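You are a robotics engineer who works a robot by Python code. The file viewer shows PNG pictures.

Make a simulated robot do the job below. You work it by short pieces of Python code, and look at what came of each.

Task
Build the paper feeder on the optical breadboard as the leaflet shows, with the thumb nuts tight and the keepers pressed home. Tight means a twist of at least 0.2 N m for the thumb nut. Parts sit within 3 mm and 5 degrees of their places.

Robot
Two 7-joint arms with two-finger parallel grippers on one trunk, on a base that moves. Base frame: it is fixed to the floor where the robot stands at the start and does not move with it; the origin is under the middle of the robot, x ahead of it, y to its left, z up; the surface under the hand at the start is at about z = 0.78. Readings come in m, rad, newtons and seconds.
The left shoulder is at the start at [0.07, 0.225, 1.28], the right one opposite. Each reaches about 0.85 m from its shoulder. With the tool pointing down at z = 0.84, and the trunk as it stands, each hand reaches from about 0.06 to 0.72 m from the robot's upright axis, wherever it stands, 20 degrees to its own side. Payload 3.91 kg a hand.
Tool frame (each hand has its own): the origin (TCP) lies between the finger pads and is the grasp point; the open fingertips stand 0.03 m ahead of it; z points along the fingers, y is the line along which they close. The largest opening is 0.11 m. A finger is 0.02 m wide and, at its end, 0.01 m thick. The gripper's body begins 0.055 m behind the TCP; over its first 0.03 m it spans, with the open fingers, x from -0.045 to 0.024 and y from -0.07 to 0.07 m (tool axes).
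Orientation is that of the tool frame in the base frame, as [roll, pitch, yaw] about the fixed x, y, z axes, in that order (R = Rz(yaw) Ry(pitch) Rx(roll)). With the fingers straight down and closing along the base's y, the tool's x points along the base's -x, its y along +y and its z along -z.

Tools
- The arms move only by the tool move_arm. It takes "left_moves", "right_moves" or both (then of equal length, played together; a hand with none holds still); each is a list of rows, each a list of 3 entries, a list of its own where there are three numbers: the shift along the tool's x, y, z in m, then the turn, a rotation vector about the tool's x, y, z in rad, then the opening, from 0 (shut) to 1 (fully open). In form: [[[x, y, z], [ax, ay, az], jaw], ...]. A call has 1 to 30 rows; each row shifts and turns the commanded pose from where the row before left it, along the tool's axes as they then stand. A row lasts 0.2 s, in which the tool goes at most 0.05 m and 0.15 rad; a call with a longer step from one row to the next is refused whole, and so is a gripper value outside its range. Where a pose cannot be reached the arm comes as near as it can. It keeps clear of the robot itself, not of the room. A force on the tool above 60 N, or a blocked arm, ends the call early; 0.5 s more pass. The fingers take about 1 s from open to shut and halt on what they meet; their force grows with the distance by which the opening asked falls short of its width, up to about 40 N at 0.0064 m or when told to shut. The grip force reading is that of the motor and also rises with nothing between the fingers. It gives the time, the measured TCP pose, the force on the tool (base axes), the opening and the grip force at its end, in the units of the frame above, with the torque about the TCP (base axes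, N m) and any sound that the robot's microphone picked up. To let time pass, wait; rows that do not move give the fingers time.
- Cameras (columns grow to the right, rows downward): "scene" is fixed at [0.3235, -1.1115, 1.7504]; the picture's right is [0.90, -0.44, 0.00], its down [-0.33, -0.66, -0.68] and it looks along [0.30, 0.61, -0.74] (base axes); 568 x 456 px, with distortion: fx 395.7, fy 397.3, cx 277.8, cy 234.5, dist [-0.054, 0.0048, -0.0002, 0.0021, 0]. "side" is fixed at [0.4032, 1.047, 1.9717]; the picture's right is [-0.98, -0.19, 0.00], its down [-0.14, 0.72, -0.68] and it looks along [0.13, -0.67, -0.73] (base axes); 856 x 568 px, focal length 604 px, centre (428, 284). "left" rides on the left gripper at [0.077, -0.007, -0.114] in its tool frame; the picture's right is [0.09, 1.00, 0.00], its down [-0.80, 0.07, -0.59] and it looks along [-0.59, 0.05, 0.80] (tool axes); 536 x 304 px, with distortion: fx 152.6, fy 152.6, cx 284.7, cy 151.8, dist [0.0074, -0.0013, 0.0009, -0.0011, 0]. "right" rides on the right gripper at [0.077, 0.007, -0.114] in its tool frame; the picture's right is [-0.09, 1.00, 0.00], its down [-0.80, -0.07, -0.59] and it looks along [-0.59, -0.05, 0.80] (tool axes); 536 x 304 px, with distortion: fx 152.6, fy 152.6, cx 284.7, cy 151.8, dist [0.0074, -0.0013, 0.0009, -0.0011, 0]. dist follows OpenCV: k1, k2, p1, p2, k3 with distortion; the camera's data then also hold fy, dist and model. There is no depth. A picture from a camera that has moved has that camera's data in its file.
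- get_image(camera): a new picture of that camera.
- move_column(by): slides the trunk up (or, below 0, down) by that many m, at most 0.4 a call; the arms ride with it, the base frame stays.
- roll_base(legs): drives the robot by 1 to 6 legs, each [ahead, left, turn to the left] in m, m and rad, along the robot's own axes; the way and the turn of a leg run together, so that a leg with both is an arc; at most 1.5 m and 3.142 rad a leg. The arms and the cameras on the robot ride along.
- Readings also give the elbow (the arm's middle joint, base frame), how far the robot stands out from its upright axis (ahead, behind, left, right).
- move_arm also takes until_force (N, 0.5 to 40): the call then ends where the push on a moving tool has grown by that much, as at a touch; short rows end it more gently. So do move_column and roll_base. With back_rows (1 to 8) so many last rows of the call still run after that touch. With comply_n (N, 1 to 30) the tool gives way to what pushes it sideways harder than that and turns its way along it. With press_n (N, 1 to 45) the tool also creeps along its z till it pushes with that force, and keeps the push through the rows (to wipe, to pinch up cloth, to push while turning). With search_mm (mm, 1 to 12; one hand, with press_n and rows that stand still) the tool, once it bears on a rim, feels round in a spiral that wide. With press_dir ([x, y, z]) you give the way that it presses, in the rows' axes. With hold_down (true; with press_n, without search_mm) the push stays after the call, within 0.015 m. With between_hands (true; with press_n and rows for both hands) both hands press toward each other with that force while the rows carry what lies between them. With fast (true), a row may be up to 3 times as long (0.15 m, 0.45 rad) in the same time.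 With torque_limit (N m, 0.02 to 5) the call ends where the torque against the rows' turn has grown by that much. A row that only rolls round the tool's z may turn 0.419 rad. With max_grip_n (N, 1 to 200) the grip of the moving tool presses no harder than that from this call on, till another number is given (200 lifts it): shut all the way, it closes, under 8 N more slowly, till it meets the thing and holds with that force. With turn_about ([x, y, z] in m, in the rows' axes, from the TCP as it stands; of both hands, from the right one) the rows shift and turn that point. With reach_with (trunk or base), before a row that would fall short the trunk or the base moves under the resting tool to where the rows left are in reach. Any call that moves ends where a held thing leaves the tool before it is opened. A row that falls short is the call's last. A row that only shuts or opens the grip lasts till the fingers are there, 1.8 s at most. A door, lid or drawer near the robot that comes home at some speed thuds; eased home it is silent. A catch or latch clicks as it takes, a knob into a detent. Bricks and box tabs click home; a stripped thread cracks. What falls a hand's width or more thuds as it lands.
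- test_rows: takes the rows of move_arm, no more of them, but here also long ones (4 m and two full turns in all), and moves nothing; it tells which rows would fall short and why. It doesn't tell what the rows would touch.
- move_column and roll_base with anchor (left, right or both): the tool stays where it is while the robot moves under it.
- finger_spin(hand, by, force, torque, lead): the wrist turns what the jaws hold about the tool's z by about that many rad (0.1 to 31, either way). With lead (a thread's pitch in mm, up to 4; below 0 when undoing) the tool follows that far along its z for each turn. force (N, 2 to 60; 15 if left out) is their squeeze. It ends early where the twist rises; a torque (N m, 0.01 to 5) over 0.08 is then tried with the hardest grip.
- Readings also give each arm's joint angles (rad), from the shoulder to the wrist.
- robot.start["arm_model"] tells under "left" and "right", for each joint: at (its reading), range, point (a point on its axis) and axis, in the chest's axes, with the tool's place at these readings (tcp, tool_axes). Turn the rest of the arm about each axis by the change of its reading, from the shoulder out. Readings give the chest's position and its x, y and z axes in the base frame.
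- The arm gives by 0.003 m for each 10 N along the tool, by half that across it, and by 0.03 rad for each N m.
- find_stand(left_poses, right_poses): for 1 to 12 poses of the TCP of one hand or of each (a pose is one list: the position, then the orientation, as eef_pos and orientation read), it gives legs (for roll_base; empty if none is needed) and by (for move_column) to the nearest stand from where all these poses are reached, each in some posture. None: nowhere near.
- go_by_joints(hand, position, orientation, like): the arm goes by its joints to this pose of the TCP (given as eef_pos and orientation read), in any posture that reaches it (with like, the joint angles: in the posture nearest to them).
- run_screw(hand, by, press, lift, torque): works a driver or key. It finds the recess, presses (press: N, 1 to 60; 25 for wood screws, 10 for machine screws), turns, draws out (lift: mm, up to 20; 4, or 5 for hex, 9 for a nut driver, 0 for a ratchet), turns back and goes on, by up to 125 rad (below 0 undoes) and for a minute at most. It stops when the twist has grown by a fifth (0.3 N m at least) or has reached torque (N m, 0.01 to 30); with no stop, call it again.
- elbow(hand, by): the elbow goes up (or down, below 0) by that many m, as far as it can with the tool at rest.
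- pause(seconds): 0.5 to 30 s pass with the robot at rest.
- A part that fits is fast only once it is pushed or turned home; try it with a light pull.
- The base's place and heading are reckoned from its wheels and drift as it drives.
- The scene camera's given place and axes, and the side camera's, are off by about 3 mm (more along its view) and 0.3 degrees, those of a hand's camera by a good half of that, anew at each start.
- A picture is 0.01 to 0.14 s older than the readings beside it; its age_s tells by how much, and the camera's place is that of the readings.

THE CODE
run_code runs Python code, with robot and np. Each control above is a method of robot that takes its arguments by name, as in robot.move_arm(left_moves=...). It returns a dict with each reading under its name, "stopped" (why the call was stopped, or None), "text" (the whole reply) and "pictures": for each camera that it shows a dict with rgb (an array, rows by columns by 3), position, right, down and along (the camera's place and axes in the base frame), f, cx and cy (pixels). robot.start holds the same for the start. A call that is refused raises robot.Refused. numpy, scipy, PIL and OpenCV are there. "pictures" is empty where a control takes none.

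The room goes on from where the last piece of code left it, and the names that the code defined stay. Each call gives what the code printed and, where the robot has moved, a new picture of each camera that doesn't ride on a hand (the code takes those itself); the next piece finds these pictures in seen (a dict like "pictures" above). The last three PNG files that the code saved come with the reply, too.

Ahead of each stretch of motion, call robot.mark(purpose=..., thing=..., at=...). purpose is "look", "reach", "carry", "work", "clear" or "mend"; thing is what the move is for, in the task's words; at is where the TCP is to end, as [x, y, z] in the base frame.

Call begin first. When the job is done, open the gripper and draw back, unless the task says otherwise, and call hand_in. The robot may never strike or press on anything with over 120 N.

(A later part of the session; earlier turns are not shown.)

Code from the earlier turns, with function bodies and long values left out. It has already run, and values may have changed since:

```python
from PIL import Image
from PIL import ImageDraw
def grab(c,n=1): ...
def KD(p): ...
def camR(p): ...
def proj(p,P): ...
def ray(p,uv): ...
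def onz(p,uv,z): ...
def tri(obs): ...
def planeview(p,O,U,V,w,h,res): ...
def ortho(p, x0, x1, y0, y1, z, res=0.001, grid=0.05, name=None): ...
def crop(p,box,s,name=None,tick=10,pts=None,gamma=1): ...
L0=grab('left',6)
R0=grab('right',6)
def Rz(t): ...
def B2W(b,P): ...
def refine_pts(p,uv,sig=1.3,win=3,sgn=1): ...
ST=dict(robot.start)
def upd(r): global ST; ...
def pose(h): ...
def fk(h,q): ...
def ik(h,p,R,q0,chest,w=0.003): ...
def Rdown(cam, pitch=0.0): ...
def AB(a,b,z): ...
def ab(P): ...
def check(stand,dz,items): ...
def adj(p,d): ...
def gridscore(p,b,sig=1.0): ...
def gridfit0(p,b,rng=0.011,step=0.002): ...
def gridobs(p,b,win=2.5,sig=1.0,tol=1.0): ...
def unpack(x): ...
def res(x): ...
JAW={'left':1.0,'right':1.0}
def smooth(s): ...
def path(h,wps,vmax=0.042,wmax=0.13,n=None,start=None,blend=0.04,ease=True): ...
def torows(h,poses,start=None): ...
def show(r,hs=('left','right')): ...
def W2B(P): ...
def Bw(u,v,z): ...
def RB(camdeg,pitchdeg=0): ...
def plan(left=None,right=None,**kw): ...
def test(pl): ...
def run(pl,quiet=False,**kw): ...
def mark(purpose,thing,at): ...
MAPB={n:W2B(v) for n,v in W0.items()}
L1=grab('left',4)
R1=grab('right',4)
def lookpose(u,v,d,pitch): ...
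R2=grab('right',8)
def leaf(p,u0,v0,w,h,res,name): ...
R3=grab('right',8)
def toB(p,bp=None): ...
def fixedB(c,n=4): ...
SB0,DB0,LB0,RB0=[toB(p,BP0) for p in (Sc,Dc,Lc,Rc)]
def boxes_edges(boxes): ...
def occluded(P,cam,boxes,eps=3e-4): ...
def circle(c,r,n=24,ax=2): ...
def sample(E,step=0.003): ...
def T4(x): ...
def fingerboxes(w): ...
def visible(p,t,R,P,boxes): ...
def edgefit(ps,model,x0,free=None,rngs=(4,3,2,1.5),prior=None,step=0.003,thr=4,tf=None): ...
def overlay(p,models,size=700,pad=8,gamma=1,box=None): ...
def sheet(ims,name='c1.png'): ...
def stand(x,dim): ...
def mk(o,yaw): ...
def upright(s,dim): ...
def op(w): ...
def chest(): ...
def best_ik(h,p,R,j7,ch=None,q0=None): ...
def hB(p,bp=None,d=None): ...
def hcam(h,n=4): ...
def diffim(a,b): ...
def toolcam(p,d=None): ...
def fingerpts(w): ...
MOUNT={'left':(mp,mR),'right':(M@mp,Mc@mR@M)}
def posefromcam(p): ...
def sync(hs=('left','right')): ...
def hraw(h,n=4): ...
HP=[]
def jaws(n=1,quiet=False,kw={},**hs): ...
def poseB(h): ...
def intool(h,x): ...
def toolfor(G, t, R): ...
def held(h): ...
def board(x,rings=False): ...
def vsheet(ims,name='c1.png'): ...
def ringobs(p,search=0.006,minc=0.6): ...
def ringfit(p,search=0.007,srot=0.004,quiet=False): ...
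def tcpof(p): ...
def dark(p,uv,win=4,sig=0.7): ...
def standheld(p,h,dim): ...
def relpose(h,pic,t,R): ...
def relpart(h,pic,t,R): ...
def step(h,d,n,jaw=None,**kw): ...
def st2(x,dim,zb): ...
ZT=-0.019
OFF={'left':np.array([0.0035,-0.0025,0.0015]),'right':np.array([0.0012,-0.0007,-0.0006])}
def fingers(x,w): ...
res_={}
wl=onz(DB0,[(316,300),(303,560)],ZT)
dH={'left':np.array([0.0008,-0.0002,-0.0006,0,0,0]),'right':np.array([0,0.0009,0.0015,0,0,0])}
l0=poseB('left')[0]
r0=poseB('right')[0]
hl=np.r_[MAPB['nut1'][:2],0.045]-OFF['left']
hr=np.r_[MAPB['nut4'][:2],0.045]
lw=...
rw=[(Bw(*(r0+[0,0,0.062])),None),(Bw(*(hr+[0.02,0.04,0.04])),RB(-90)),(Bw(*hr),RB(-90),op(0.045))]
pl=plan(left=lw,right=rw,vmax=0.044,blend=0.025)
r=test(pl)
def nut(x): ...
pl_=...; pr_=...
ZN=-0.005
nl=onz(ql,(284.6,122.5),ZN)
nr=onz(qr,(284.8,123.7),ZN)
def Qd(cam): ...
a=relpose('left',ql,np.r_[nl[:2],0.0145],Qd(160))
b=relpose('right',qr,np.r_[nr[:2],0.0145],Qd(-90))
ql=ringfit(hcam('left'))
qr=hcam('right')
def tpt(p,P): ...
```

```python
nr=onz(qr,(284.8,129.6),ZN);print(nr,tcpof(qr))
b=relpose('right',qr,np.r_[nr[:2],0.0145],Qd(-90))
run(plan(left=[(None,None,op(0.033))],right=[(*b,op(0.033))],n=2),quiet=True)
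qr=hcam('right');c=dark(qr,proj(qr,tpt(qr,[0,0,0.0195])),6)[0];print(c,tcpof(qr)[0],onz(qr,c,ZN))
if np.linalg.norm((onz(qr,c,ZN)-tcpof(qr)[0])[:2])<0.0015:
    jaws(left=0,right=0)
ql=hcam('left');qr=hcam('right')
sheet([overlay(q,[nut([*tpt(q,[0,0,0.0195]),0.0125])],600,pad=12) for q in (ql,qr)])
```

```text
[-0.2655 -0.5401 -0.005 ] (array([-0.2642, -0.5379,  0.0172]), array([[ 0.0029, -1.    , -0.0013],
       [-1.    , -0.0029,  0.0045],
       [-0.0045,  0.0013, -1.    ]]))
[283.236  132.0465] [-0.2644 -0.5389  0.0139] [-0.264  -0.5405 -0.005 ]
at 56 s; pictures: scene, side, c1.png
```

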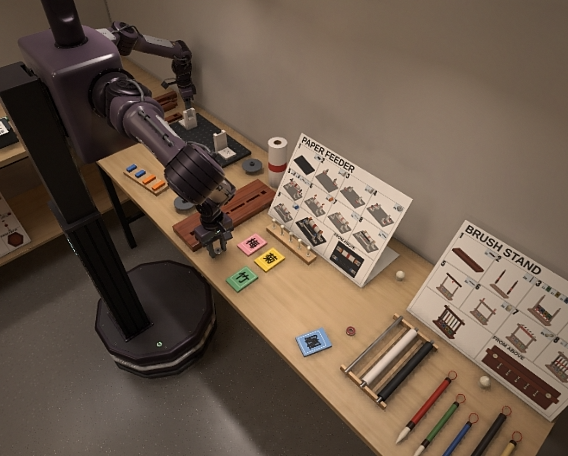

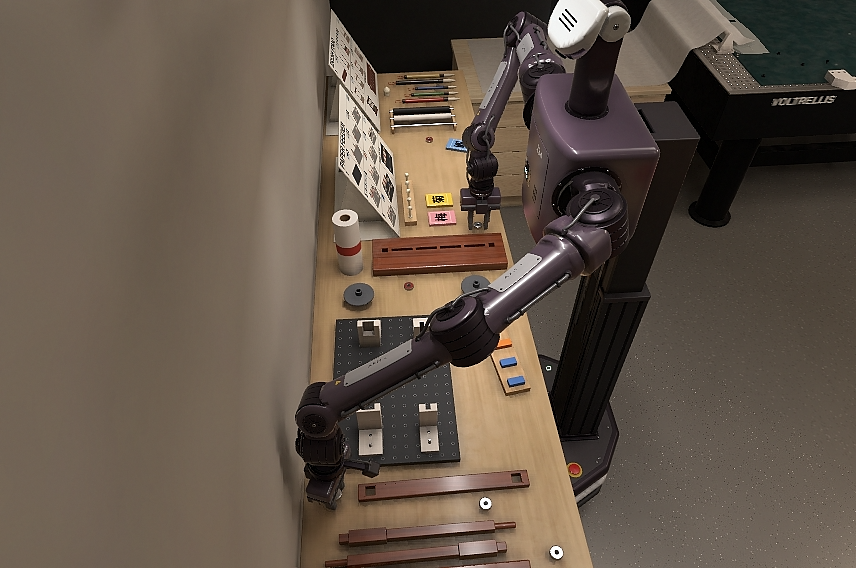

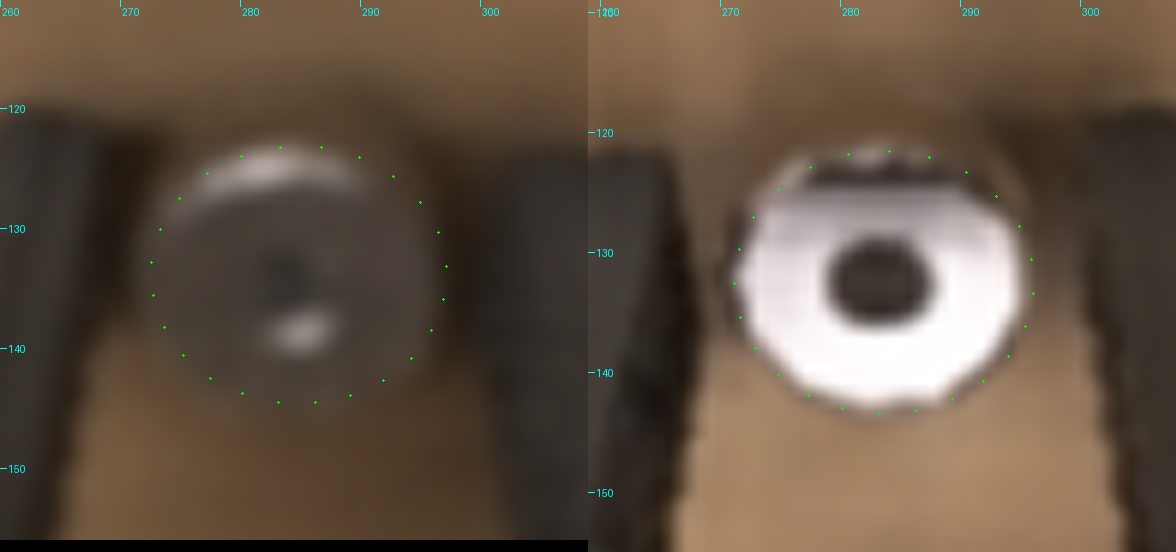

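```python
jaws(left=0,right=0)
l0=poseB('left')[0];r0=poseB('right')[0]
tl=np.array([0.05,0.1625,0.062])-OFF['left'];tr=np.array([0.05,-0.1625,0.062])-OFF['right']
lw=[(Bw(*(l0+[0,0,0.05])),None),(Bw(*(tl+[0,0,0.012])),RB(135)),(Bw(*tl),RB(135))]
rw=[(Bw(*(r0+[0,0,0.075])),None),(Bw(-0.02,-0.25,0.09),RB(-60)),(Bw(*(tr+[0,0,0.012])),RB(-45)),(Bw(*tr),RB(-45))]
pl=plan(left=lw,right=rw,vmax=0.044,blend=0.025);r=test(pl)
if 'every row' in r['text'] and min(ST['left_grip_width'],ST['right_grip_width'])>0.02:
    mark('carry','thumb nuts',Bw(*tr));run(pl)
    ql=ringfit(hcam('left'));qr=ringfit(hcam('right'));print(tcpof(ql),tcpof(qr))
    sheet([overlay(q,[nut([*tpt(q,[0,0,0.0195]),0.0125]),nut([0.05,s*0.1625,0.0205,0.003])],700,pad=22,gamma=0.7) for q,s in ((ql,1),(qr,-1))])
```

```text
left p [0.6887 0.5645 0.8101] B [0.1187 0.2575 0.0127] cam 160.6 zax [ 0.0011  0.0015 -1.    ] F [0.3, -0.2, -0.2] M [0.0, 0.01, -0.02] w 0.0245 g 39.8 q [ 1.3   0.61 -2.04  0.56 -1.01  0.37  1.35]
right p [ 0.5104 -0.3019  0.813 ] B [-0.2658 -0.5391  0.0156] cam -90.3 zax [ 0.0003  0.0011 -1.    ] F [-0.1, 0.9, 0.0] M [-0.01, -0.01, -0.02] w 0.0243 g 39.6 q [ 1.28  1.65 -2.31  2.24 -0.64 -0.55  0.32]
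t 56.5 stopped: None | left joints allow a turn about the tool's z of: [4.712, -2.269] right joints allow a turn about the tool's z of: [2.618, -3.316]
15 rows
every row is in reach
left p [0.6403 0.4552 0.8589] B [0.0451 0.1633 0.0615] cam 134.9 zax [ 0.0035 -0.0039 -1.    ] F [0.1, 0.5, 0.0] M [0.03, 0.01, 0.03] w 0.0245 g 39.4 q [ 1.47  0.95 -1.97  1.42 -1.08  0.01  1.27]
right p [0.7195 0.1425 0.8585] B [ 0.0455 -0.1592  0.0611] cam -44.6 zax [ 0.0014 -0.0015 -1.    ] F [-0.8, 0.9, -0.8] M [0.0, 0.0, 0.01] w 0.0243 g 40.2 q [ 1.41 -0.02 -1.91  1.1  -1.19 -0.    0.37]
t 60.7 stopped: None | left joints allow a turn about the tool's z of: [4.363, -1.745] right joints allow a turn about the tool's z of: [2.793, -3.84]
left rings 45 res 0.06 tcp shift mm [ 4.  -3.6  0.9] rot [-0.0024  0.003  -0.0036]
right rings 17 res 0.07 tcp shift mm [ 1.5 -2.4 -0.1] rot [ 0.0004  0.0006 -0.0017]
(array([0.0491, 0.1632, 0.0624]), array([[-0.7033,  0.7109,  0.0014],
       [ 0.7109,  0.7033, -0.0031],
       [-0.0032, -0.0012, -1.    ]])) (array([ 0.0492, -0.1615,  0.0622]), array([[ 0.711 , -0.7032,  0.0021],
       [-0.7032, -0.711 ,  0.0002],
       [ 0.0014, -0.0016, -1.    ]]))
at 61 s; pictures: scene, side, c1.png
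```

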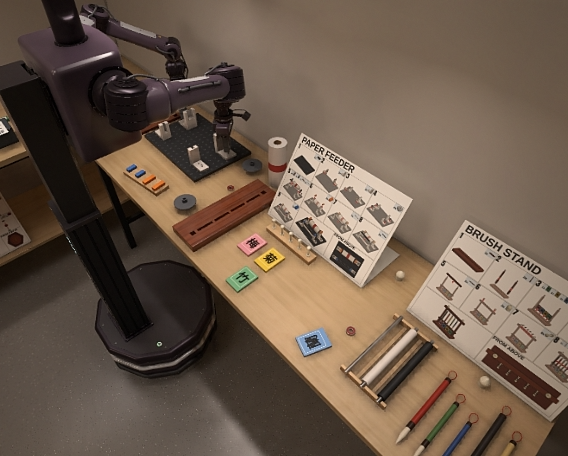

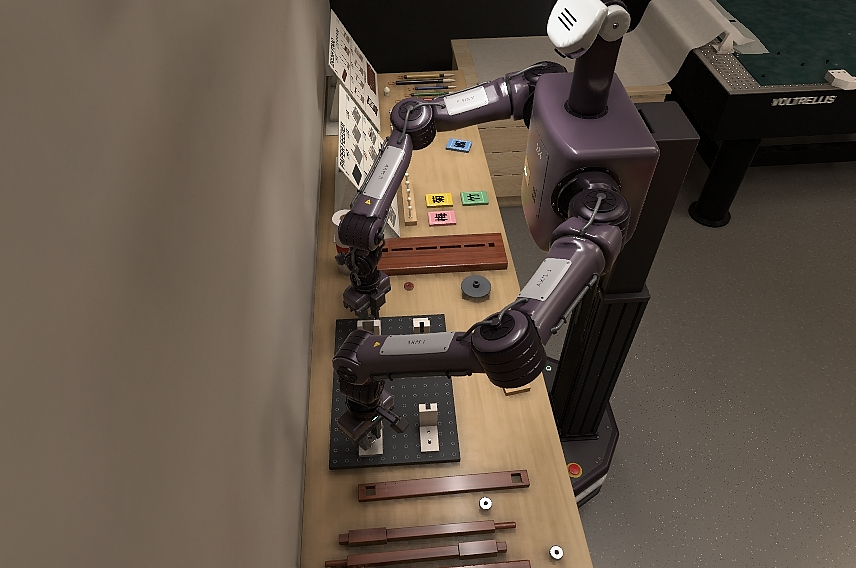

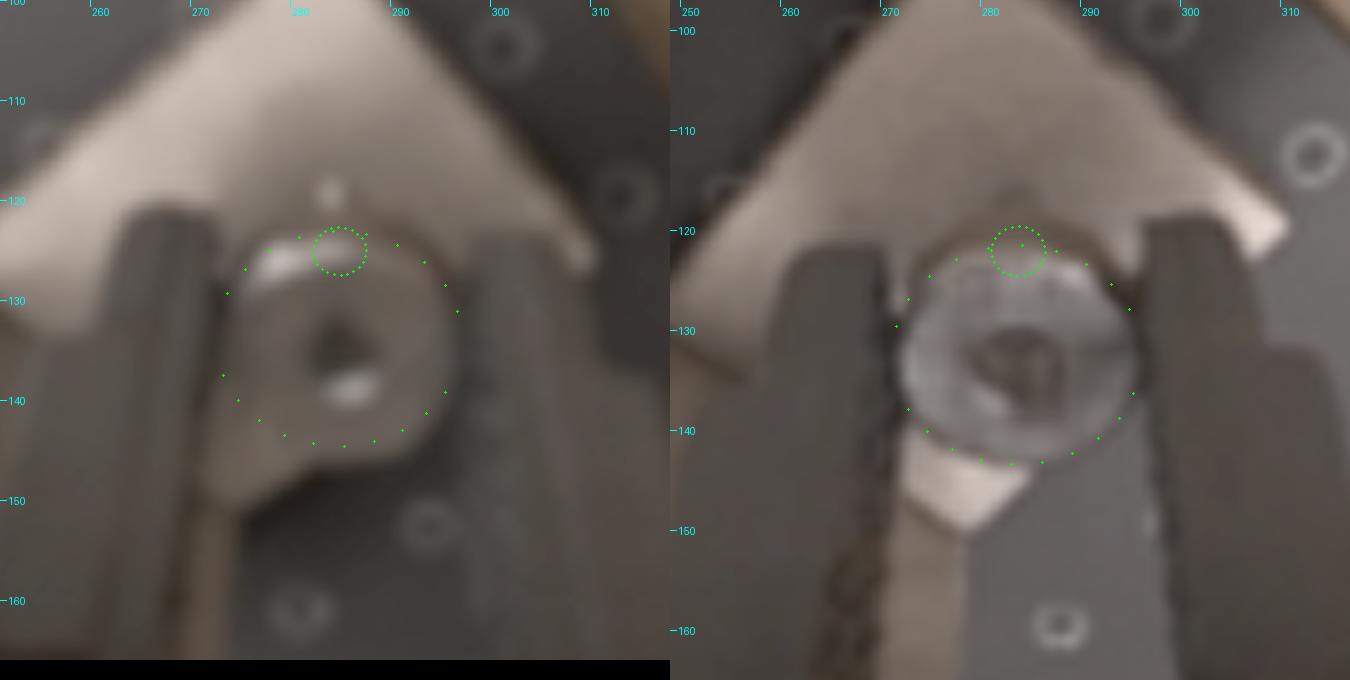

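```python
def lower(h,pic,xy,Q,z1,z2,off=(0,0),f=4,v=0.002,quiet=False):
    o=Q@np.r_[off,0]
    a1=relpose(h,pic,np.r_[xy,z1]-o,Q);a=relpose(h,pic,np.r_[xy,z2]-o,Q)
    return run(plan(**{h:[a1,a]},vmax=v,blend=0.0005),until_force=f,quiet=quiet)
mark('carry','thumb nut',Bw(0.05,-0.1625,0.052))
lower('right',qr,[0.05,-0.1625],Qd(-45),0.0585,0.044,off=(0.0002,0))
mark('carry','thumb nut',Bw(0.05,0.1625,0.052))
lower('left',ql,[0.05,0.1625],Qd(135),0.0585,0.044,off=(-0.0005,0))
ql=ringfit(hcam('left'));qr=ringfit(hcam('right'));print(tcpof(ql)[0],tcpof(qr)[0])
sheet([overlay(q,[nut([*tpt(q,[0,0,0.0195]),0.0125]),nut([0.05,s*0.1625,0.0205,0.003])],500,pad=12,gamma=0.7) for q,s in ((ql,1),(qr,-1))])
```

```text
right p [0.7212 0.1414 0.844 ] B [ 0.0469 -0.1607  0.0466] cam -45.1 zax [ 0.0023 -0.0021 -1.    ] F [-0.6, 1.7, -0.3] M [0.04, -0.03, 0.0] w 0.0243 g 40.2 q [ 1.38 -0.03 -1.93  1.07 -1.17 -0.01  0.36]
t 63.2 stopped: stopped in row 10 (right hand): the force on the tool changed by as much as was asked; the commanded pose now lies on the row's line, as far along as the tool got | right joints allow a turn about the tool's z of: [2.967, -3.84] stopped in row 10 (right hand): the force on the tool changed by as much as was asked; the commanded pose now lies on the row's line, as far along as the tool got
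left p [0.6411 0.4567 0.8442] B [0.0462 0.1646 0.0468] cam 134.9 zax [ 0.004  -0.0031 -1.    ] F [0.4, 1.4, -1.6] M [0.01, 0.01, 0.03] w 0.0245 g 39.9 q [ 1.44  0.92 -1.98  1.39 -1.04  0.01  1.26]
t 66.0 stopped: stopped in row 11 (left hand): the force on the tool changed by as much as was asked; the commanded pose now lies on the row's line, as far along as the tool got | left joints allow a turn about the tool's z of: [4.363, -1.92] stopped in row 11 (left hand): the force on the tool changed by as much as was asked; the commanded pose now lies on the row's line, as far along as the tool got
left rings 44 res 0.07 tcp shift mm [ 2.8 -4.3 -0.7] rot [-0.0013  0.0033 -0.0032]
right rings 17 res 0.06 tcp shift mm [ 0.3 -2.6  0.4] rot [ 0.0016  0.0016 -0.0009]
[0.0501 0.1626 0.0457] [ 0.0502 -0.1627  0.0471]
at 66 s; pictures: scene, side, c1.png
```

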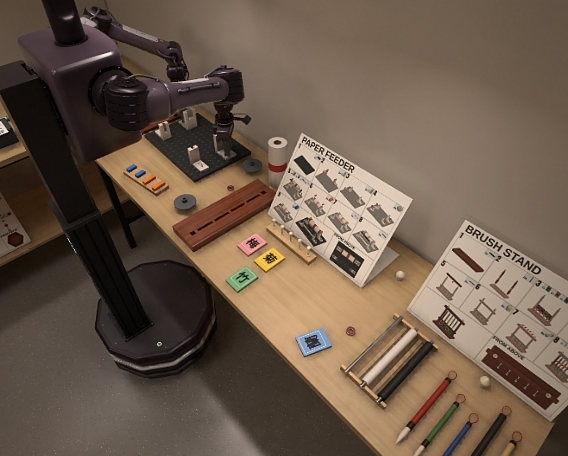

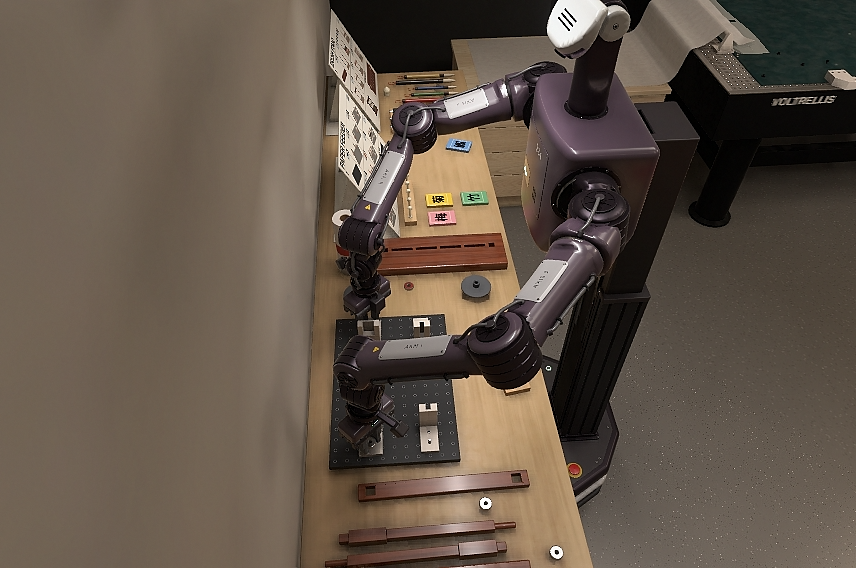

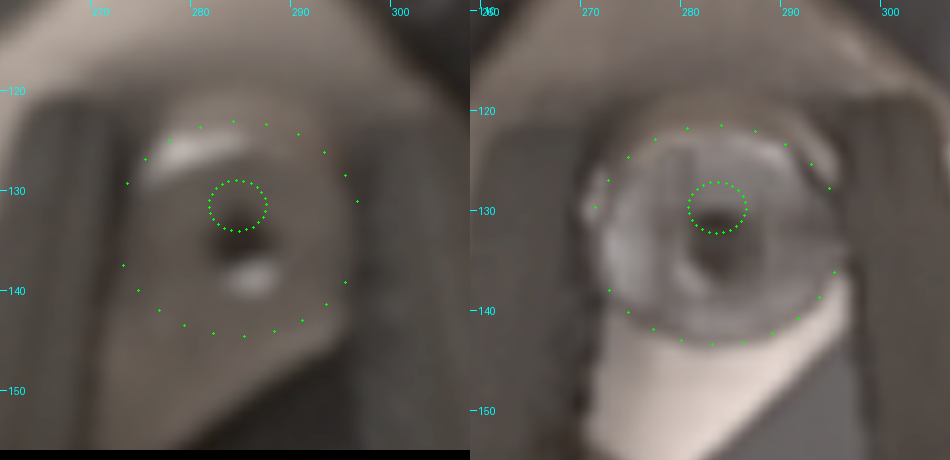

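```python
mark('work','thumb nut',Bw(0.05,-0.1625,0.043))
r=upd(robot.finger_spin(hand='right',by=31,force=15,torque=0.32,lead=1.0));show(r,['right'])
qr=ringfit(hcam('right'));print(tcpof(qr)[0])
overlay(qr,[nut([0.05,-0.1625,0.0243,0.0125])],600,pad=22,gamma=0.7).save('c1.png')
```

```text
right p [0.7239 0.14   0.8418] B [ 0.0491 -0.1627  0.0444] cam 138.4 zax [-0.0076 -0.0103 -0.9999] F [-1.1, -0.2, -1.0] M [-0.02, -0.02, 0.01] w 0.039 g 0.0 q [ 0.97 -0.03 -1.12  0.88 -1.48 -0.74  3.04]
t 125.7 stopped: None | fingers rolled: 12.078 strokes: 9
right rings 27 res 0.04 tcp shift mm [ 2.  -1.8  0. ] rot [-0.0026  0.0003  0.0001]
[ 0.051  -0.1635  0.0446]
at 126 s; pictures: scene, side, c1.png
```

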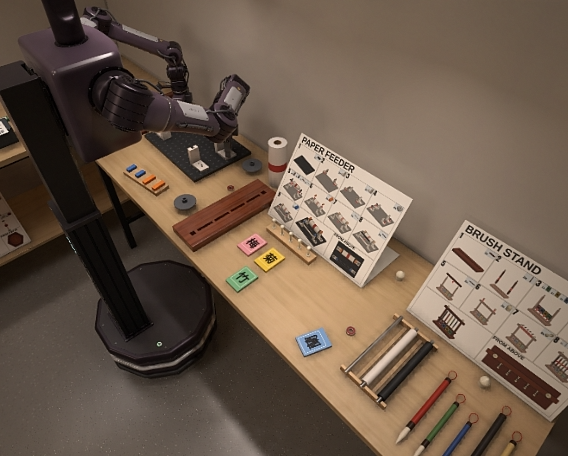

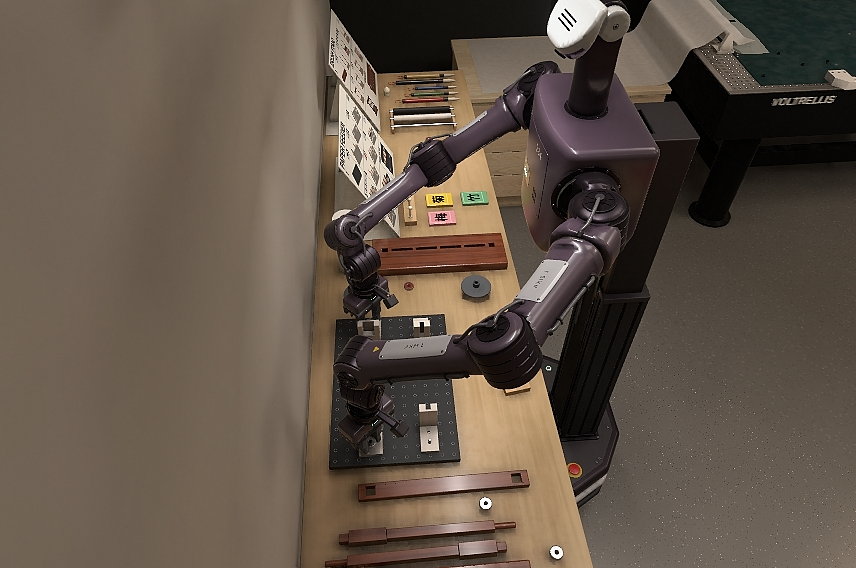

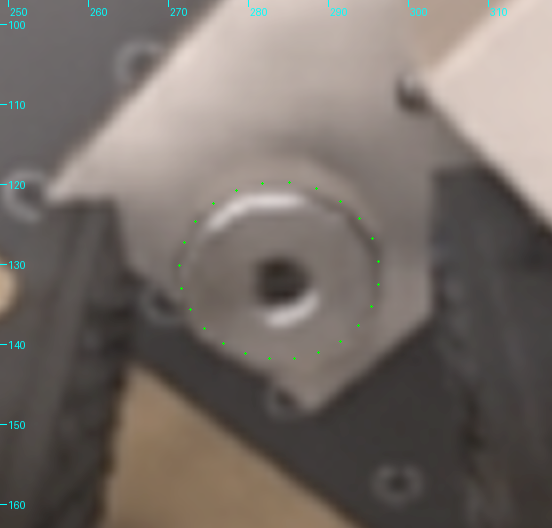

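```python
print(r['text']);print([k for k in r.keys()])
import inspect
try: print(inspect.signature(robot.finger_spin),robot.finger_spin.__doc__)
except Exception as e: print(e)
```

```text
clock: 125.7
left_eef_pos: [0.641, 0.4564, 0.8444]
left_orientation: [-3.14, 0.005, 2.602]
left_wrist_force: [0.7, 0.7, -0.7]
left_mean force: [-0.03, -0.08, -0.39]
left_moment: [0.0, 0.0, 0.01]
left_grip_width: 0.0245
left_gripper_force: 40.3
left_joint angles: [1.436, 0.925, -1.974, 1.388, -1.047, 0.009, 1.26]
left_elbow: [0.3921, 0.4871, 1.2529]
right_eef_pos: [0.7239, 0.14, 0.8418]
right_orientation: [-3.129, -0.002, 2.663]
right_wrist_force: [-1.1, -0.2, -1.0]
right_mean force: [-0.04, 0.39, 0.03]
right_moment: [-0.02, -0.02, 0.01]
right_grip_width: 0.039
right_gripper_force: 0.0
right_joint angles: [0.97, -0.033, -1.124, 0.88, -1.484, -0.74, 3.044]
right_elbow: [0.6078, -0.1254, 1.124]
trunk travel left (down, up): [-0.781, 0.159]
robot x, y, heading: [0.2495, -0.018, 0.251]
stands out: [0.597, 0.265, 0.528, 0.285]
chest position: [0.2552, -0.0134, 1.2851]
chest axes: [[0.968, 0.251, -0.0046], [-0.251, 0.968, -0.0019], [0.004, 0.003, 1.0]]
fingers rolled: 12.078
strokes: 9
['stopped', 'text', 'clock', 'left_eef_pos', 'left_orientation', 'left_wrist_force', 'left_mean force', 'left_moment', 'left_grip_width', 'left_gripper_force', 'left_joint angles', 'left_elbow', 'right_eef_pos', 'right_orientation', 'right_wrist_force', 'right_mean force', 'right_moment', 'right_grip_width', 'right_gripper_force', 'right_joint angles', 'right_elbow', 'trunk travel left (down, up)', 'robot x, y, heading', 'stands out', 'chest position', 'chest axes', 'fingers rolled', 'strokes', 'pictures']
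(**given) None
at 126 s; pictures: none, as the robot has not moved
```

```python
JAW['right']=op(0.036)
run({'right_moves':[[[0,0,0],[0,0,-a],JAW['right']] for a in [0.2]+[0.41]*8+[0.2]]})
qr=ringfit(hcam('right'));print(tcpof(qr))
r=upd(robot.finger_spin(hand='right',by=20,force=15,torque=0.32,lead=1.0));show(r,['right'])
qr=ringfit(hcam('right'));print(tcpof(qr)[0])
overlay(qr,[nut([0.05,-0.1625,0.0243,0.0125])],500,pad=22,gamma=0.7).save('c1.png')
```

```text
right p [0.7227 0.1402 0.8422] B [ 0.048  -0.1622  0.0448] cam -10.4 zax [-0.0103 -0.0113 -0.9999] F [-0.4, -0.3, 0.5] M [0.02, -0.02, 0.0] w 0.0359 g 0.0 q [ 1.46 -0.08 -2.08  1.08 -1.08  0.13 -0.17]
t 128.0 stopped: None | right joints allow a turn about the tool's z of: [3.491, -3.142]
right rings 46 res 0.07 tcp shift mm [ 1.1 -1.9  0.3] rot [ 0.0009  0.0015 -0.0014]
(array([ 0.0513, -0.1633,  0.0451]), array([[ 0.9838, -0.1787, -0.0128],
       [-0.1788, -0.9839, -0.0059],
       [-0.0116,  0.008 , -0.9999]]))
right p [0.7212 0.1412 0.8427] B [ 0.0468 -0.1609  0.0453] cam 148.7 zax [-0.0181 -0.0044 -0.9998] F [-0.9, 1.2, 0.5] M [0.01, 0.0, 0.01] w 0.0389 g 0.0 q [ 1.01 -0.02 -1.21  0.9  -1.47 -0.64  2.91]
t 188.2 stopped: None | fingers rolled: 12.933 strokes: 8
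right rings 30 res 0.04 tcp shift mm [ 2.3 -1.  -0.3] rot [-0.002  -0.0008 -0.0026]
[ 0.0492 -0.1619  0.0451]
at 188 s; pictures: scene, side, c1.png
```

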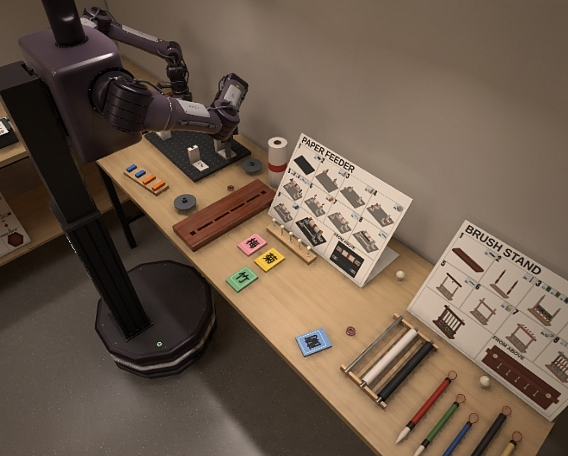

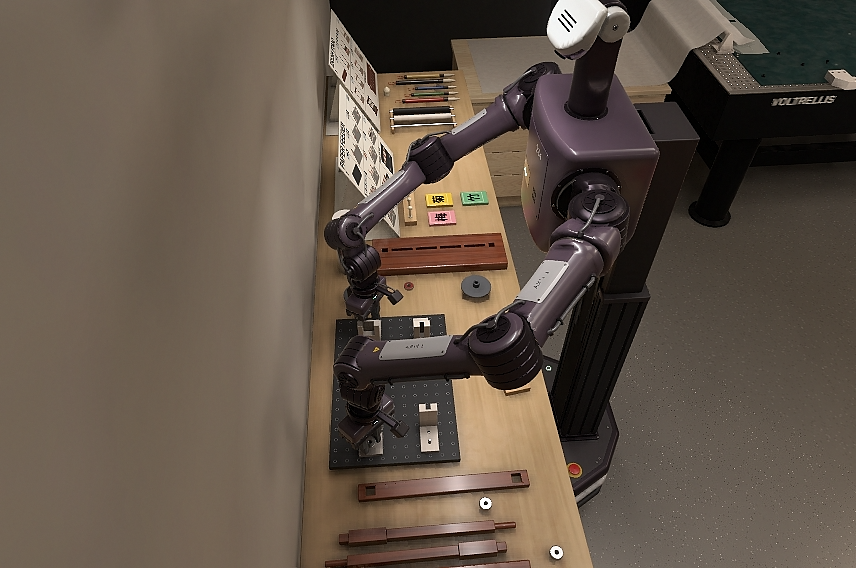

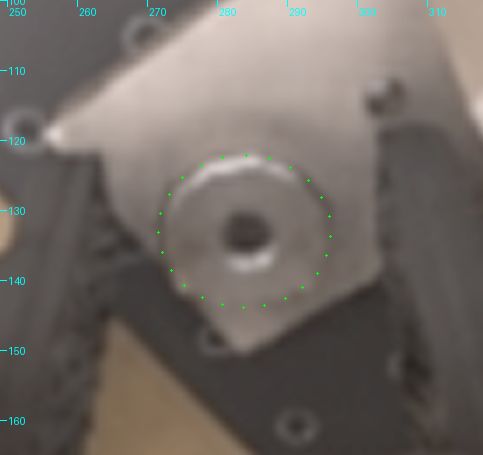

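```python
ims=[]
for p in [p for p in HP if p['name']=='right'][-4:]:
    q=ringfit(hB(p),quiet=True);t,Q=tcpof(q);ex=Q[:,0].copy();ex[2]=0;ey=Q[:,1].copy();ey[2]=0
    z=0.0243;O=np.array([0.05,-0.1625,z])+0.022*ex-0.022*ey
    a=planeview(q,O,ey,-ex,0.044,0.044,0.00011).astype(float);a=np.clip((a-a.min())/(np.percentile(a,99)-a.min()),0,1)*255
    im=Image.fromarray(a.astype(np.uint8));d=ImageDraw.Draw(im)
    for r_ in (0.0125,0.004): d.ellipse([200-r_/0.00011,200-r_/0.00011,200+r_/0.00011,200+r_/0.00011],outline=(0,255,0))
    ims.append(im)
sheet(ims)
S3=fixedB('scene',8);D3=fixedB('side',8)
sheet([crop(S3,(205,125,245,165),14,gamma=0.7),crop(D3,(345,295,395,345),11,gamma=0.7)],'c2.png')
```

```text
at 188 s; pictures: c1.png, c2.png
```

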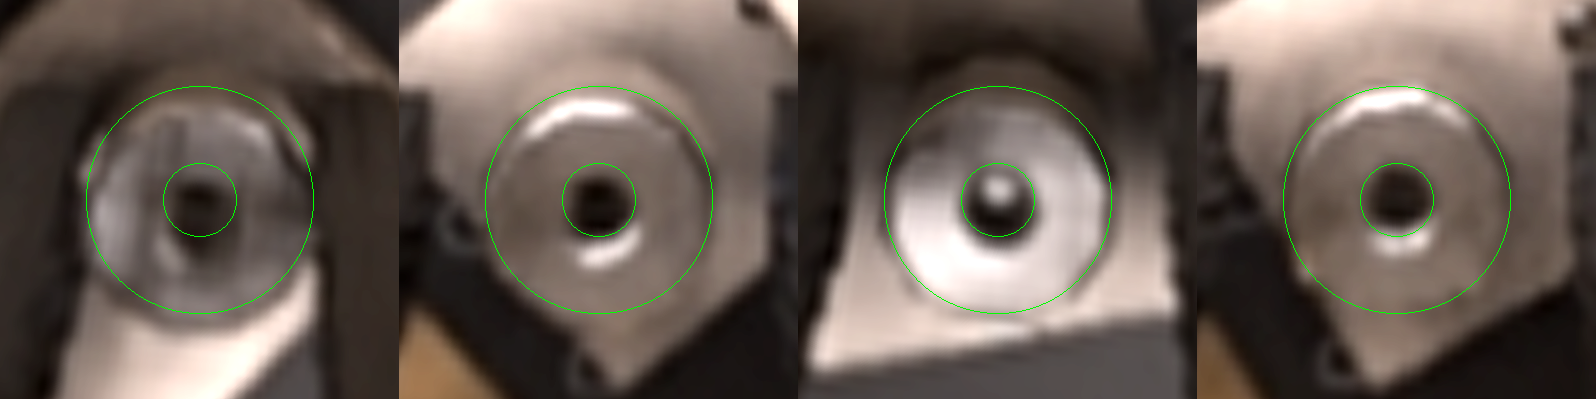

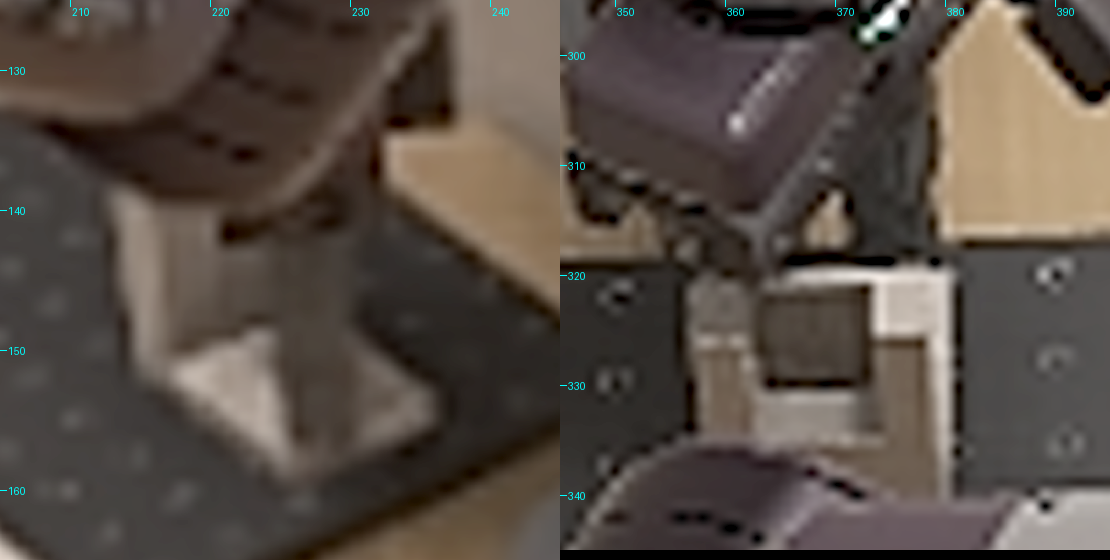

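```python
def rollrows(tot,jaw,rate=0.41):
    n=int(np.ceil(abs(tot)/rate))+1;w=np.ones(n);w[0]=w[-1]=0.5;w*=tot/w.sum()
    return [[[0,0,0],[0,0,round(float(a),5)],jaw] for a in w]
def camof(h): Q=poseB(h)[1];return np.degrees(np.arctan2(Q[1,0],Q[0,0]))
def recentre(h,xy,z,turn=0.1,jaw=None,quiet=True):
    q=ringfit(hcam(h,2),quiet=quiet);t,Q=tcpof(q);c=np.degrees(np.arctan2(Q[1,0],Q[0,0]))
    a=relpose(h,q,np.r_[xy,z],Qd(c+np.degrees(turn)));return torows(h,[(a[0],a[1],JAW[h] if jaw is None else jaw)]),t
JAW['right']=op(0.036);xy=[0.05,-0.1625]
mark('work','thumb nut',Bw(*xy,0.043))
r0_,t=recentre('right',xy,0.0432)
run({'right_moves':r0_+rollrows(-4.3,op(0.036))})
qr=ringfit(hcam('right'));print(tcpof(qr))
```

```text
right p [0.7223 0.1421 0.8405] B [ 0.0481 -0.1603  0.0431] cam 41.2 zax [-0.0021  0.0015 -1.    ] F [0.0, 0.4, -0.4] M [0.01, 0.03, 0.01] w 0.0359 g 0.0 q [ 1.49 -0.09 -2.14  1.11 -1.02  0.16 -1.02]
t 191.3 stopped: None | right joints allow a turn about the tool's z of: [4.538, -2.269]
right rings 52 res 0.06 tcp shift mm [ 1.7 -2.2 -0. ] rot [ 0.0005  0.0001 -0.0014]
(array([ 0.0511, -0.1616,  0.0429]), array([[ 0.7542,  0.6567, -0.0038],
       [ 0.6567, -0.7542,  0.0036],
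       [-0.0005, -0.0053, -1.    ]]))
at 191 s; pictures: scene, side
```

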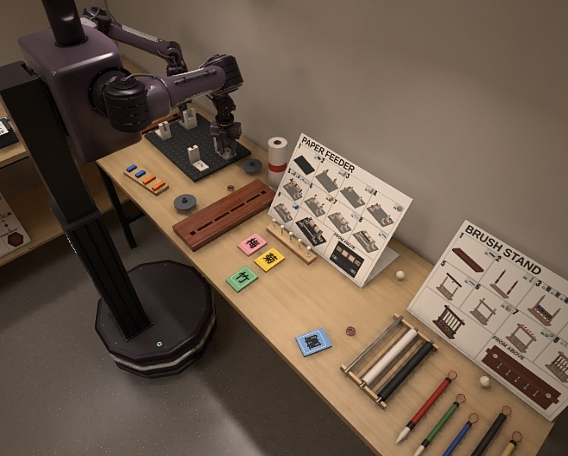

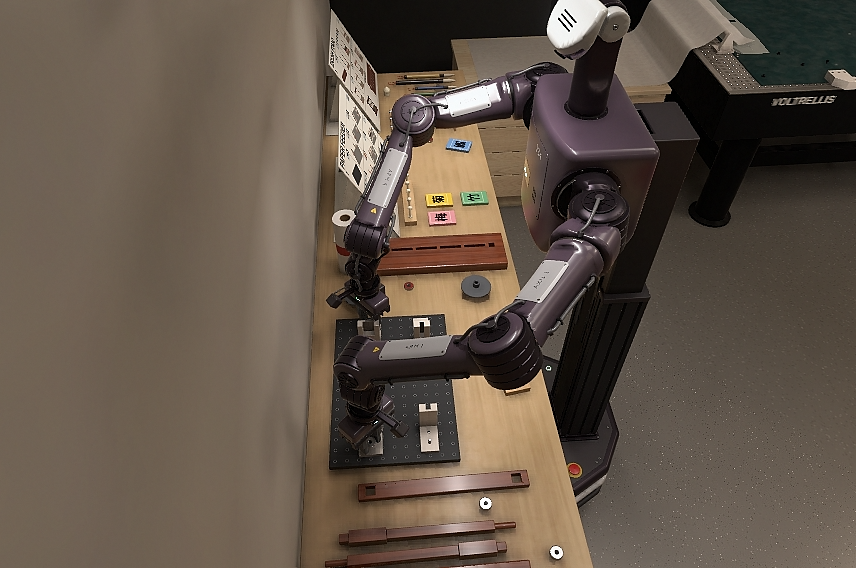

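```python
r0_,t=recentre('right',xy,0.043,turn=0,jaw=op(0.03))
run({'right_moves':r0_+[[[0,0,0],[0,0,0],0]]},max_grip_n=12)
run({'right_moves':rollrows(3.6,0,0.2)},torque_limit=0.1)
```

```text
right p [0.7216 0.1414 0.8405] B [ 0.0473 -0.1608  0.0431] cam 40.6 zax [ 0.0025  0.0007 -1.    ] F [-1.2, 0.1, 2.8] M [0.05, -0.01, 0.01] w 0.0254 g 10.8 q [ 1.49 -0.08 -2.14  1.12 -1.02  0.15 -1.  ]
t 192.6 stopped: None | right joints allow a turn about the tool's z of: [4.538, -2.269]
right p [0.7203 0.1403 0.8406] B [ 0.0457 -0.1616  0.0432] cam 28.7 zax [-0.0054 -0.0015 -1.    ] F [-2.3, -0.7, -0.1] M [-0.02, 0.08, -0.08] w 0.0254 g 9.6 q [ 1.46 -0.07 -2.08  1.1  -1.07  0.12 -0.84]
t 193.7 stopped: stopped in row 3 (right hand): the torque grew by the amount asked; the commanded pose is now the measured one | right joints allow a turn about the tool's z of: [4.189, -2.443] stopped in row 3 (right hand): the torque grew by the amount asked; the commanded pose is now the measured one
at 194 s; pictures: scene, side
```

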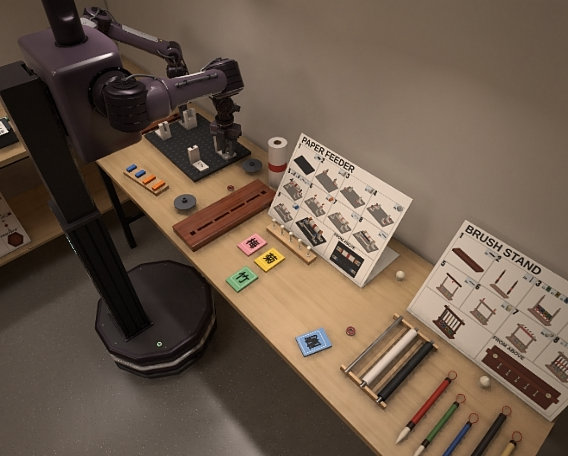

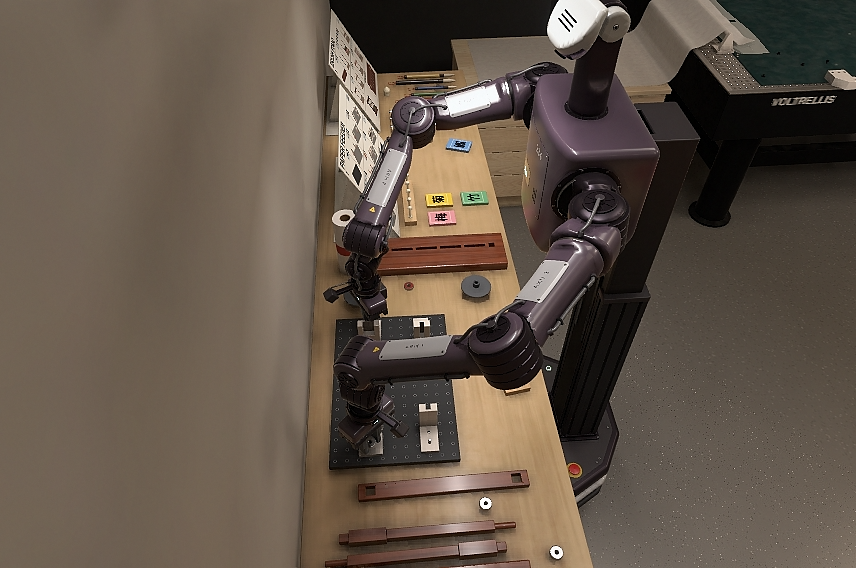

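```python
r=run({'right_moves':[[[0,0,0],[0,0,0],0]]*2},max_grip_n=200)
base=ST['right_moment'][2]
r=run({'right_moves':[[[0,0,0],[0,0,0.04],0]]*30},torque_limit=round(0.33-min(base,0.1),3))
```

```text
right p [0.7203 0.1403 0.8406] B [ 0.0457 -0.1616  0.0432] cam 28.6 zax [-0.0053  0.0013 -1.    ] F [-1.2, -1.0, 0.0] M [-0.03, 0.0, -0.04] w 0.0241 g 37.3 q [ 1.46 -0.06 -2.08  1.1  -1.06  0.12 -0.84]
t 194.5 stopped: None | right joints allow a turn about the tool's z of: [4.189, -2.443]
right p [0.7201 0.1409 0.8401] B [ 0.0457 -0.1609  0.0427] cam -39.5 zax [-0.0021  0.005  -1.    ] F [-1.0, 4.7, 0.5] M [0.02, 0.02, 0.23] w 0.0241 g 37.5 q [ 1.31 -0.01 -1.8   1.04 -1.23 -0.11  0.18]
t 200.8 stopped: None | right joints allow a turn about the tool's z of: [3.142, -3.665]
at 201 s; pictures: scene, side
```

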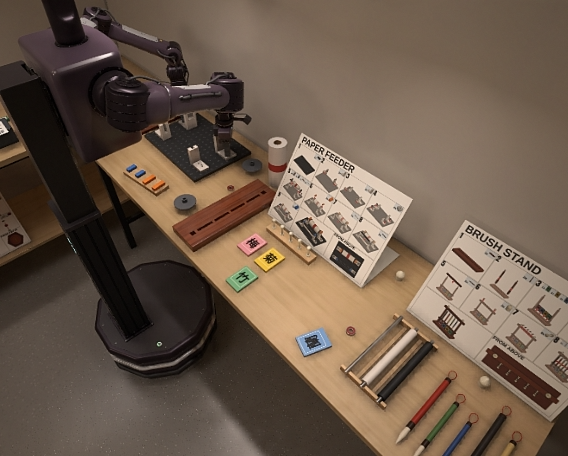

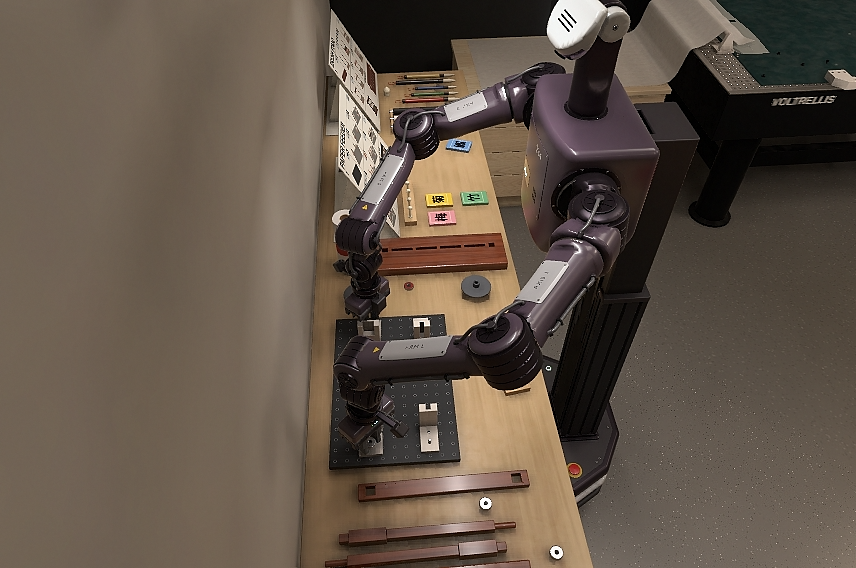

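```python
r=run({'right_moves':[[[0,0,0],[0,0,0.03],0]]*12},torque_limit=0.11)
```

```text
right p [0.7204 0.1411 0.8401] B [ 0.046  -0.1608  0.0427] cam -59.8 zax [-0.0002  0.011  -0.9999] F [-1.6, 4.8, 0.0] M [0.09, 0.05, 0.3] w 0.0241 g 37.6 q [ 1.26  0.   -1.73  1.03 -1.26 -0.18  0.5 ]
t 203.3 stopped: None | right joints allow a turn about the tool's z of: [2.793, -4.014]
at 203 s; pictures: scene, side
```

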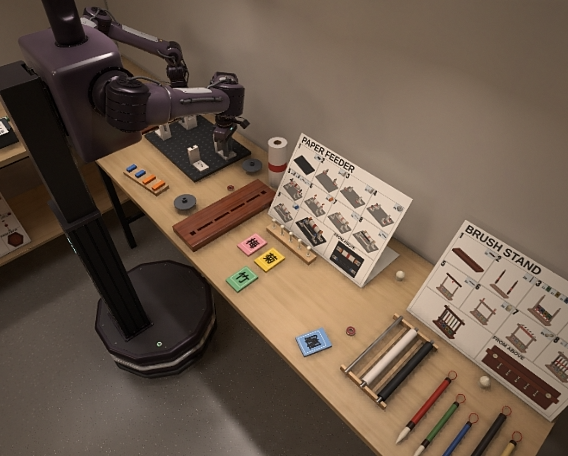

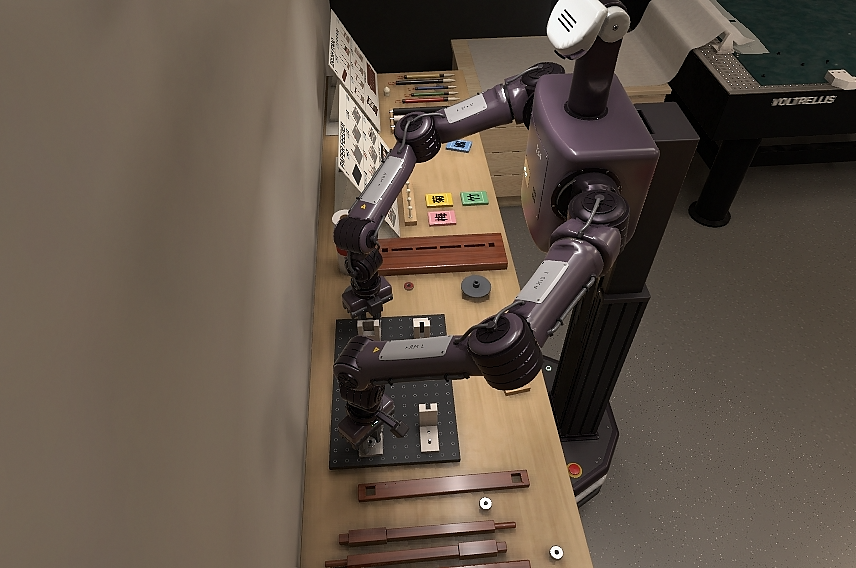

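```python
r0=poseB('right')[0];park=np.array([0.075,-0.30,0.15])
mark('clear','thumb nut',Bw(*park))
jaws(right=op(0.036),quiet=True)
run(plan(right=[(Bw(*(r0+[0,0,0.06])),None),(Bw(*park),RB(-130),op(0.07))],blend=0.02),quiet=True)
xy=[0.05,0.1625]
mark('work','thumb nut',Bw(*xy,0.043))
run({'left_moves':[[[0,0,0.0012],[0,0,0.05],0]]},max_grip_n=14)
run({'left_moves':rollrows(3.5,0,0.36)},torque_limit=0.15)
ql=ringfit(hcam('left'));print(tcpof(ql))
```

```text
left p [0.6409 0.4572 0.844 ] B [0.0461 0.1651 0.0466] cam 132.1 zax [ 0.0041 -0.0083 -1.    ] F [1.1, -1.5, -0.6] M [-0.02, 0.02, 0.03] w 0.0253 g 16.3 q [ 1.43  0.93 -1.97  1.38 -1.05  0.01  1.2 ]
t 209.8 stopped: None | left joints allow a turn about the tool's z of: [4.363, -1.92]
left p [0.64   0.4559 0.8407] B [0.0449 0.1641 0.0433] cam -68.5 zax [ 0.0007 -0.002  -1.    ] F [-2.3, 2.0, -0.5] M [0.04, 0.0, 0.01] w 0.0251 g 15.5 q [ 1.63  0.88 -2.24  1.44 -0.95  0.11 -2.19]
t 212.4 stopped: None | left joints allow a turn about the tool's z of: [0.873, -5.585]
left rings 38 res 0.07 tcp shift mm [ 4.9 -2.6  0.2] rot [ 0.0022 -0.0007 -0.0045]
(array([0.0503, 0.1619, 0.0446]), array([[ 0.3619, -0.9322, -0.0008],
       [-0.9322, -0.3619, -0.0031],
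       [ 0.0026,  0.0019, -1.    ]]))
at 212 s; pictures: scene, side
```

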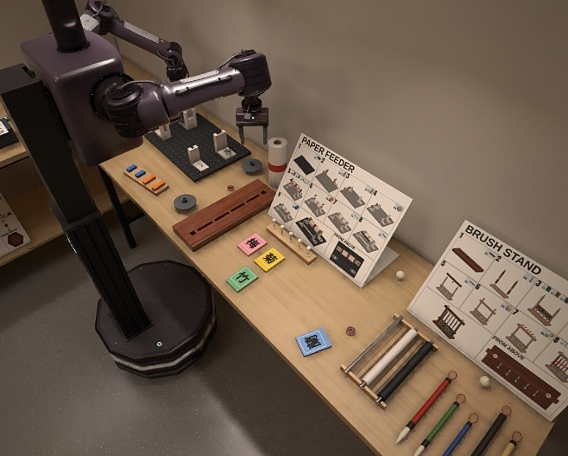

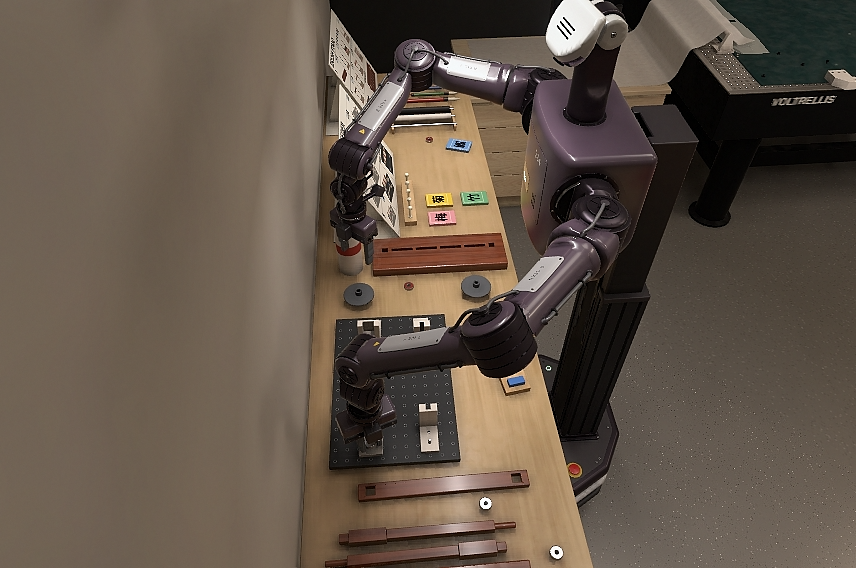

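```python
def nutview(h,xy,z=0.0243,size=260):
    q=ringfit(hcam(h,2),quiet=True);t,Q=tcpof(q);ex=Q[:,0].copy();ex[2]=0;ey=Q[:,1].copy();ey[2]=0;res=0.04/size
    a=planeview(q,np.r_[xy,z]+0.02*ex-0.02*ey,ey,-ex,0.04,0.04,res).astype(float);a=np.clip((a-a.min())/(np.percentile(a,99)-a.min()),0,1)*255
    im=Image.fromarray(a.astype(np.uint8));d=ImageDraw.Draw(im);c=size/2
    for r_ in (0.0125,0.004): d.ellipse([c-r_/res,c-r_/res,c+r_/res,c+r_/res],outline=(0,255,0))
    return im,t
def stroke(h,xy,ang,dz=0.0005,zmin=0.0425,lim=0.12):
    q=ringfit(hcam(h,2),quiet=True);t,Q=tcpof(q);c=np.degrees(np.arctan2(Q[1,0],Q[0,0]))
    a=relpose(h,q,np.r_[xy,max(t[2],zmin+dz)],Qd(c+5));o=op(0.033)
    run({h+'_moves':[[[0,0,0],[0,0,0],o]]+torows(h,[(a[0],a[1],o)])+rollrows(-(ang-0.087),o)+[[[0,0,0],[0,0,0],0]]},quiet=True,max_grip_n=13)
    c0=camof(h);f0=ST[h+'_wrist_force']
    r=run({h+'_moves':[[[0,0,dz],[0,0,0.08],0]]+rollrows(ang-0.08,0,0.38)},torque_limit=lim,quiet=True)
    print('t',ST['clock'],'turned',round((c0-camof(h))%360),'F0',f0,'F',ST[h+'_wrist_force'],'M',ST[h+'_moment'],'w',ST[h+'_grip_width'],'q7',ST[h+'_joint angles'][6],r['stopped']);return r
ims=[nutview('left',xy)[0]]
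for k in range(4):
    r=stroke('left',xy,4.8);im,t=nutview('left',xy);ims.append(im);print(t)
    if r['stopped']: break
sheet(ims)
```

```text
t 220.5 turned 275 F0 [-0.7, -0.9, 0.5] F [-1.1, -0.1, 1.0] M [-0.06, 0.09, 0.0] w 0.0255 q7 -2.215 None
[0.0501 0.1621 0.044 ]
t 228.8 turned 275 F0 [2.1, 0.5, 0.8] F [-0.7, -1.7, 0.2] M [0.02, -0.02, 0.03] w 0.0255 q7 -2.21 None
[0.0502 0.1624 0.0433]
t 237.0 turned 275 F0 [-0.2, -0.5, 0.1] F [1.4, -2.7, 0.4] M [-0.04, 0.0, 0.05] w 0.0253 q7 -2.227 None
[0.0503 0.1619 0.0432]
t 245.3 turned 275 F0 [2.8, -2.0, 0.5] F [2.0, -3.4, 0.0] M [-0.01, -0.16, 0.03] w 0.0253 q7 -2.229 None
[0.0505 0.1617 0.0424]
at 245 s; pictures: scene, side, c1.png
```

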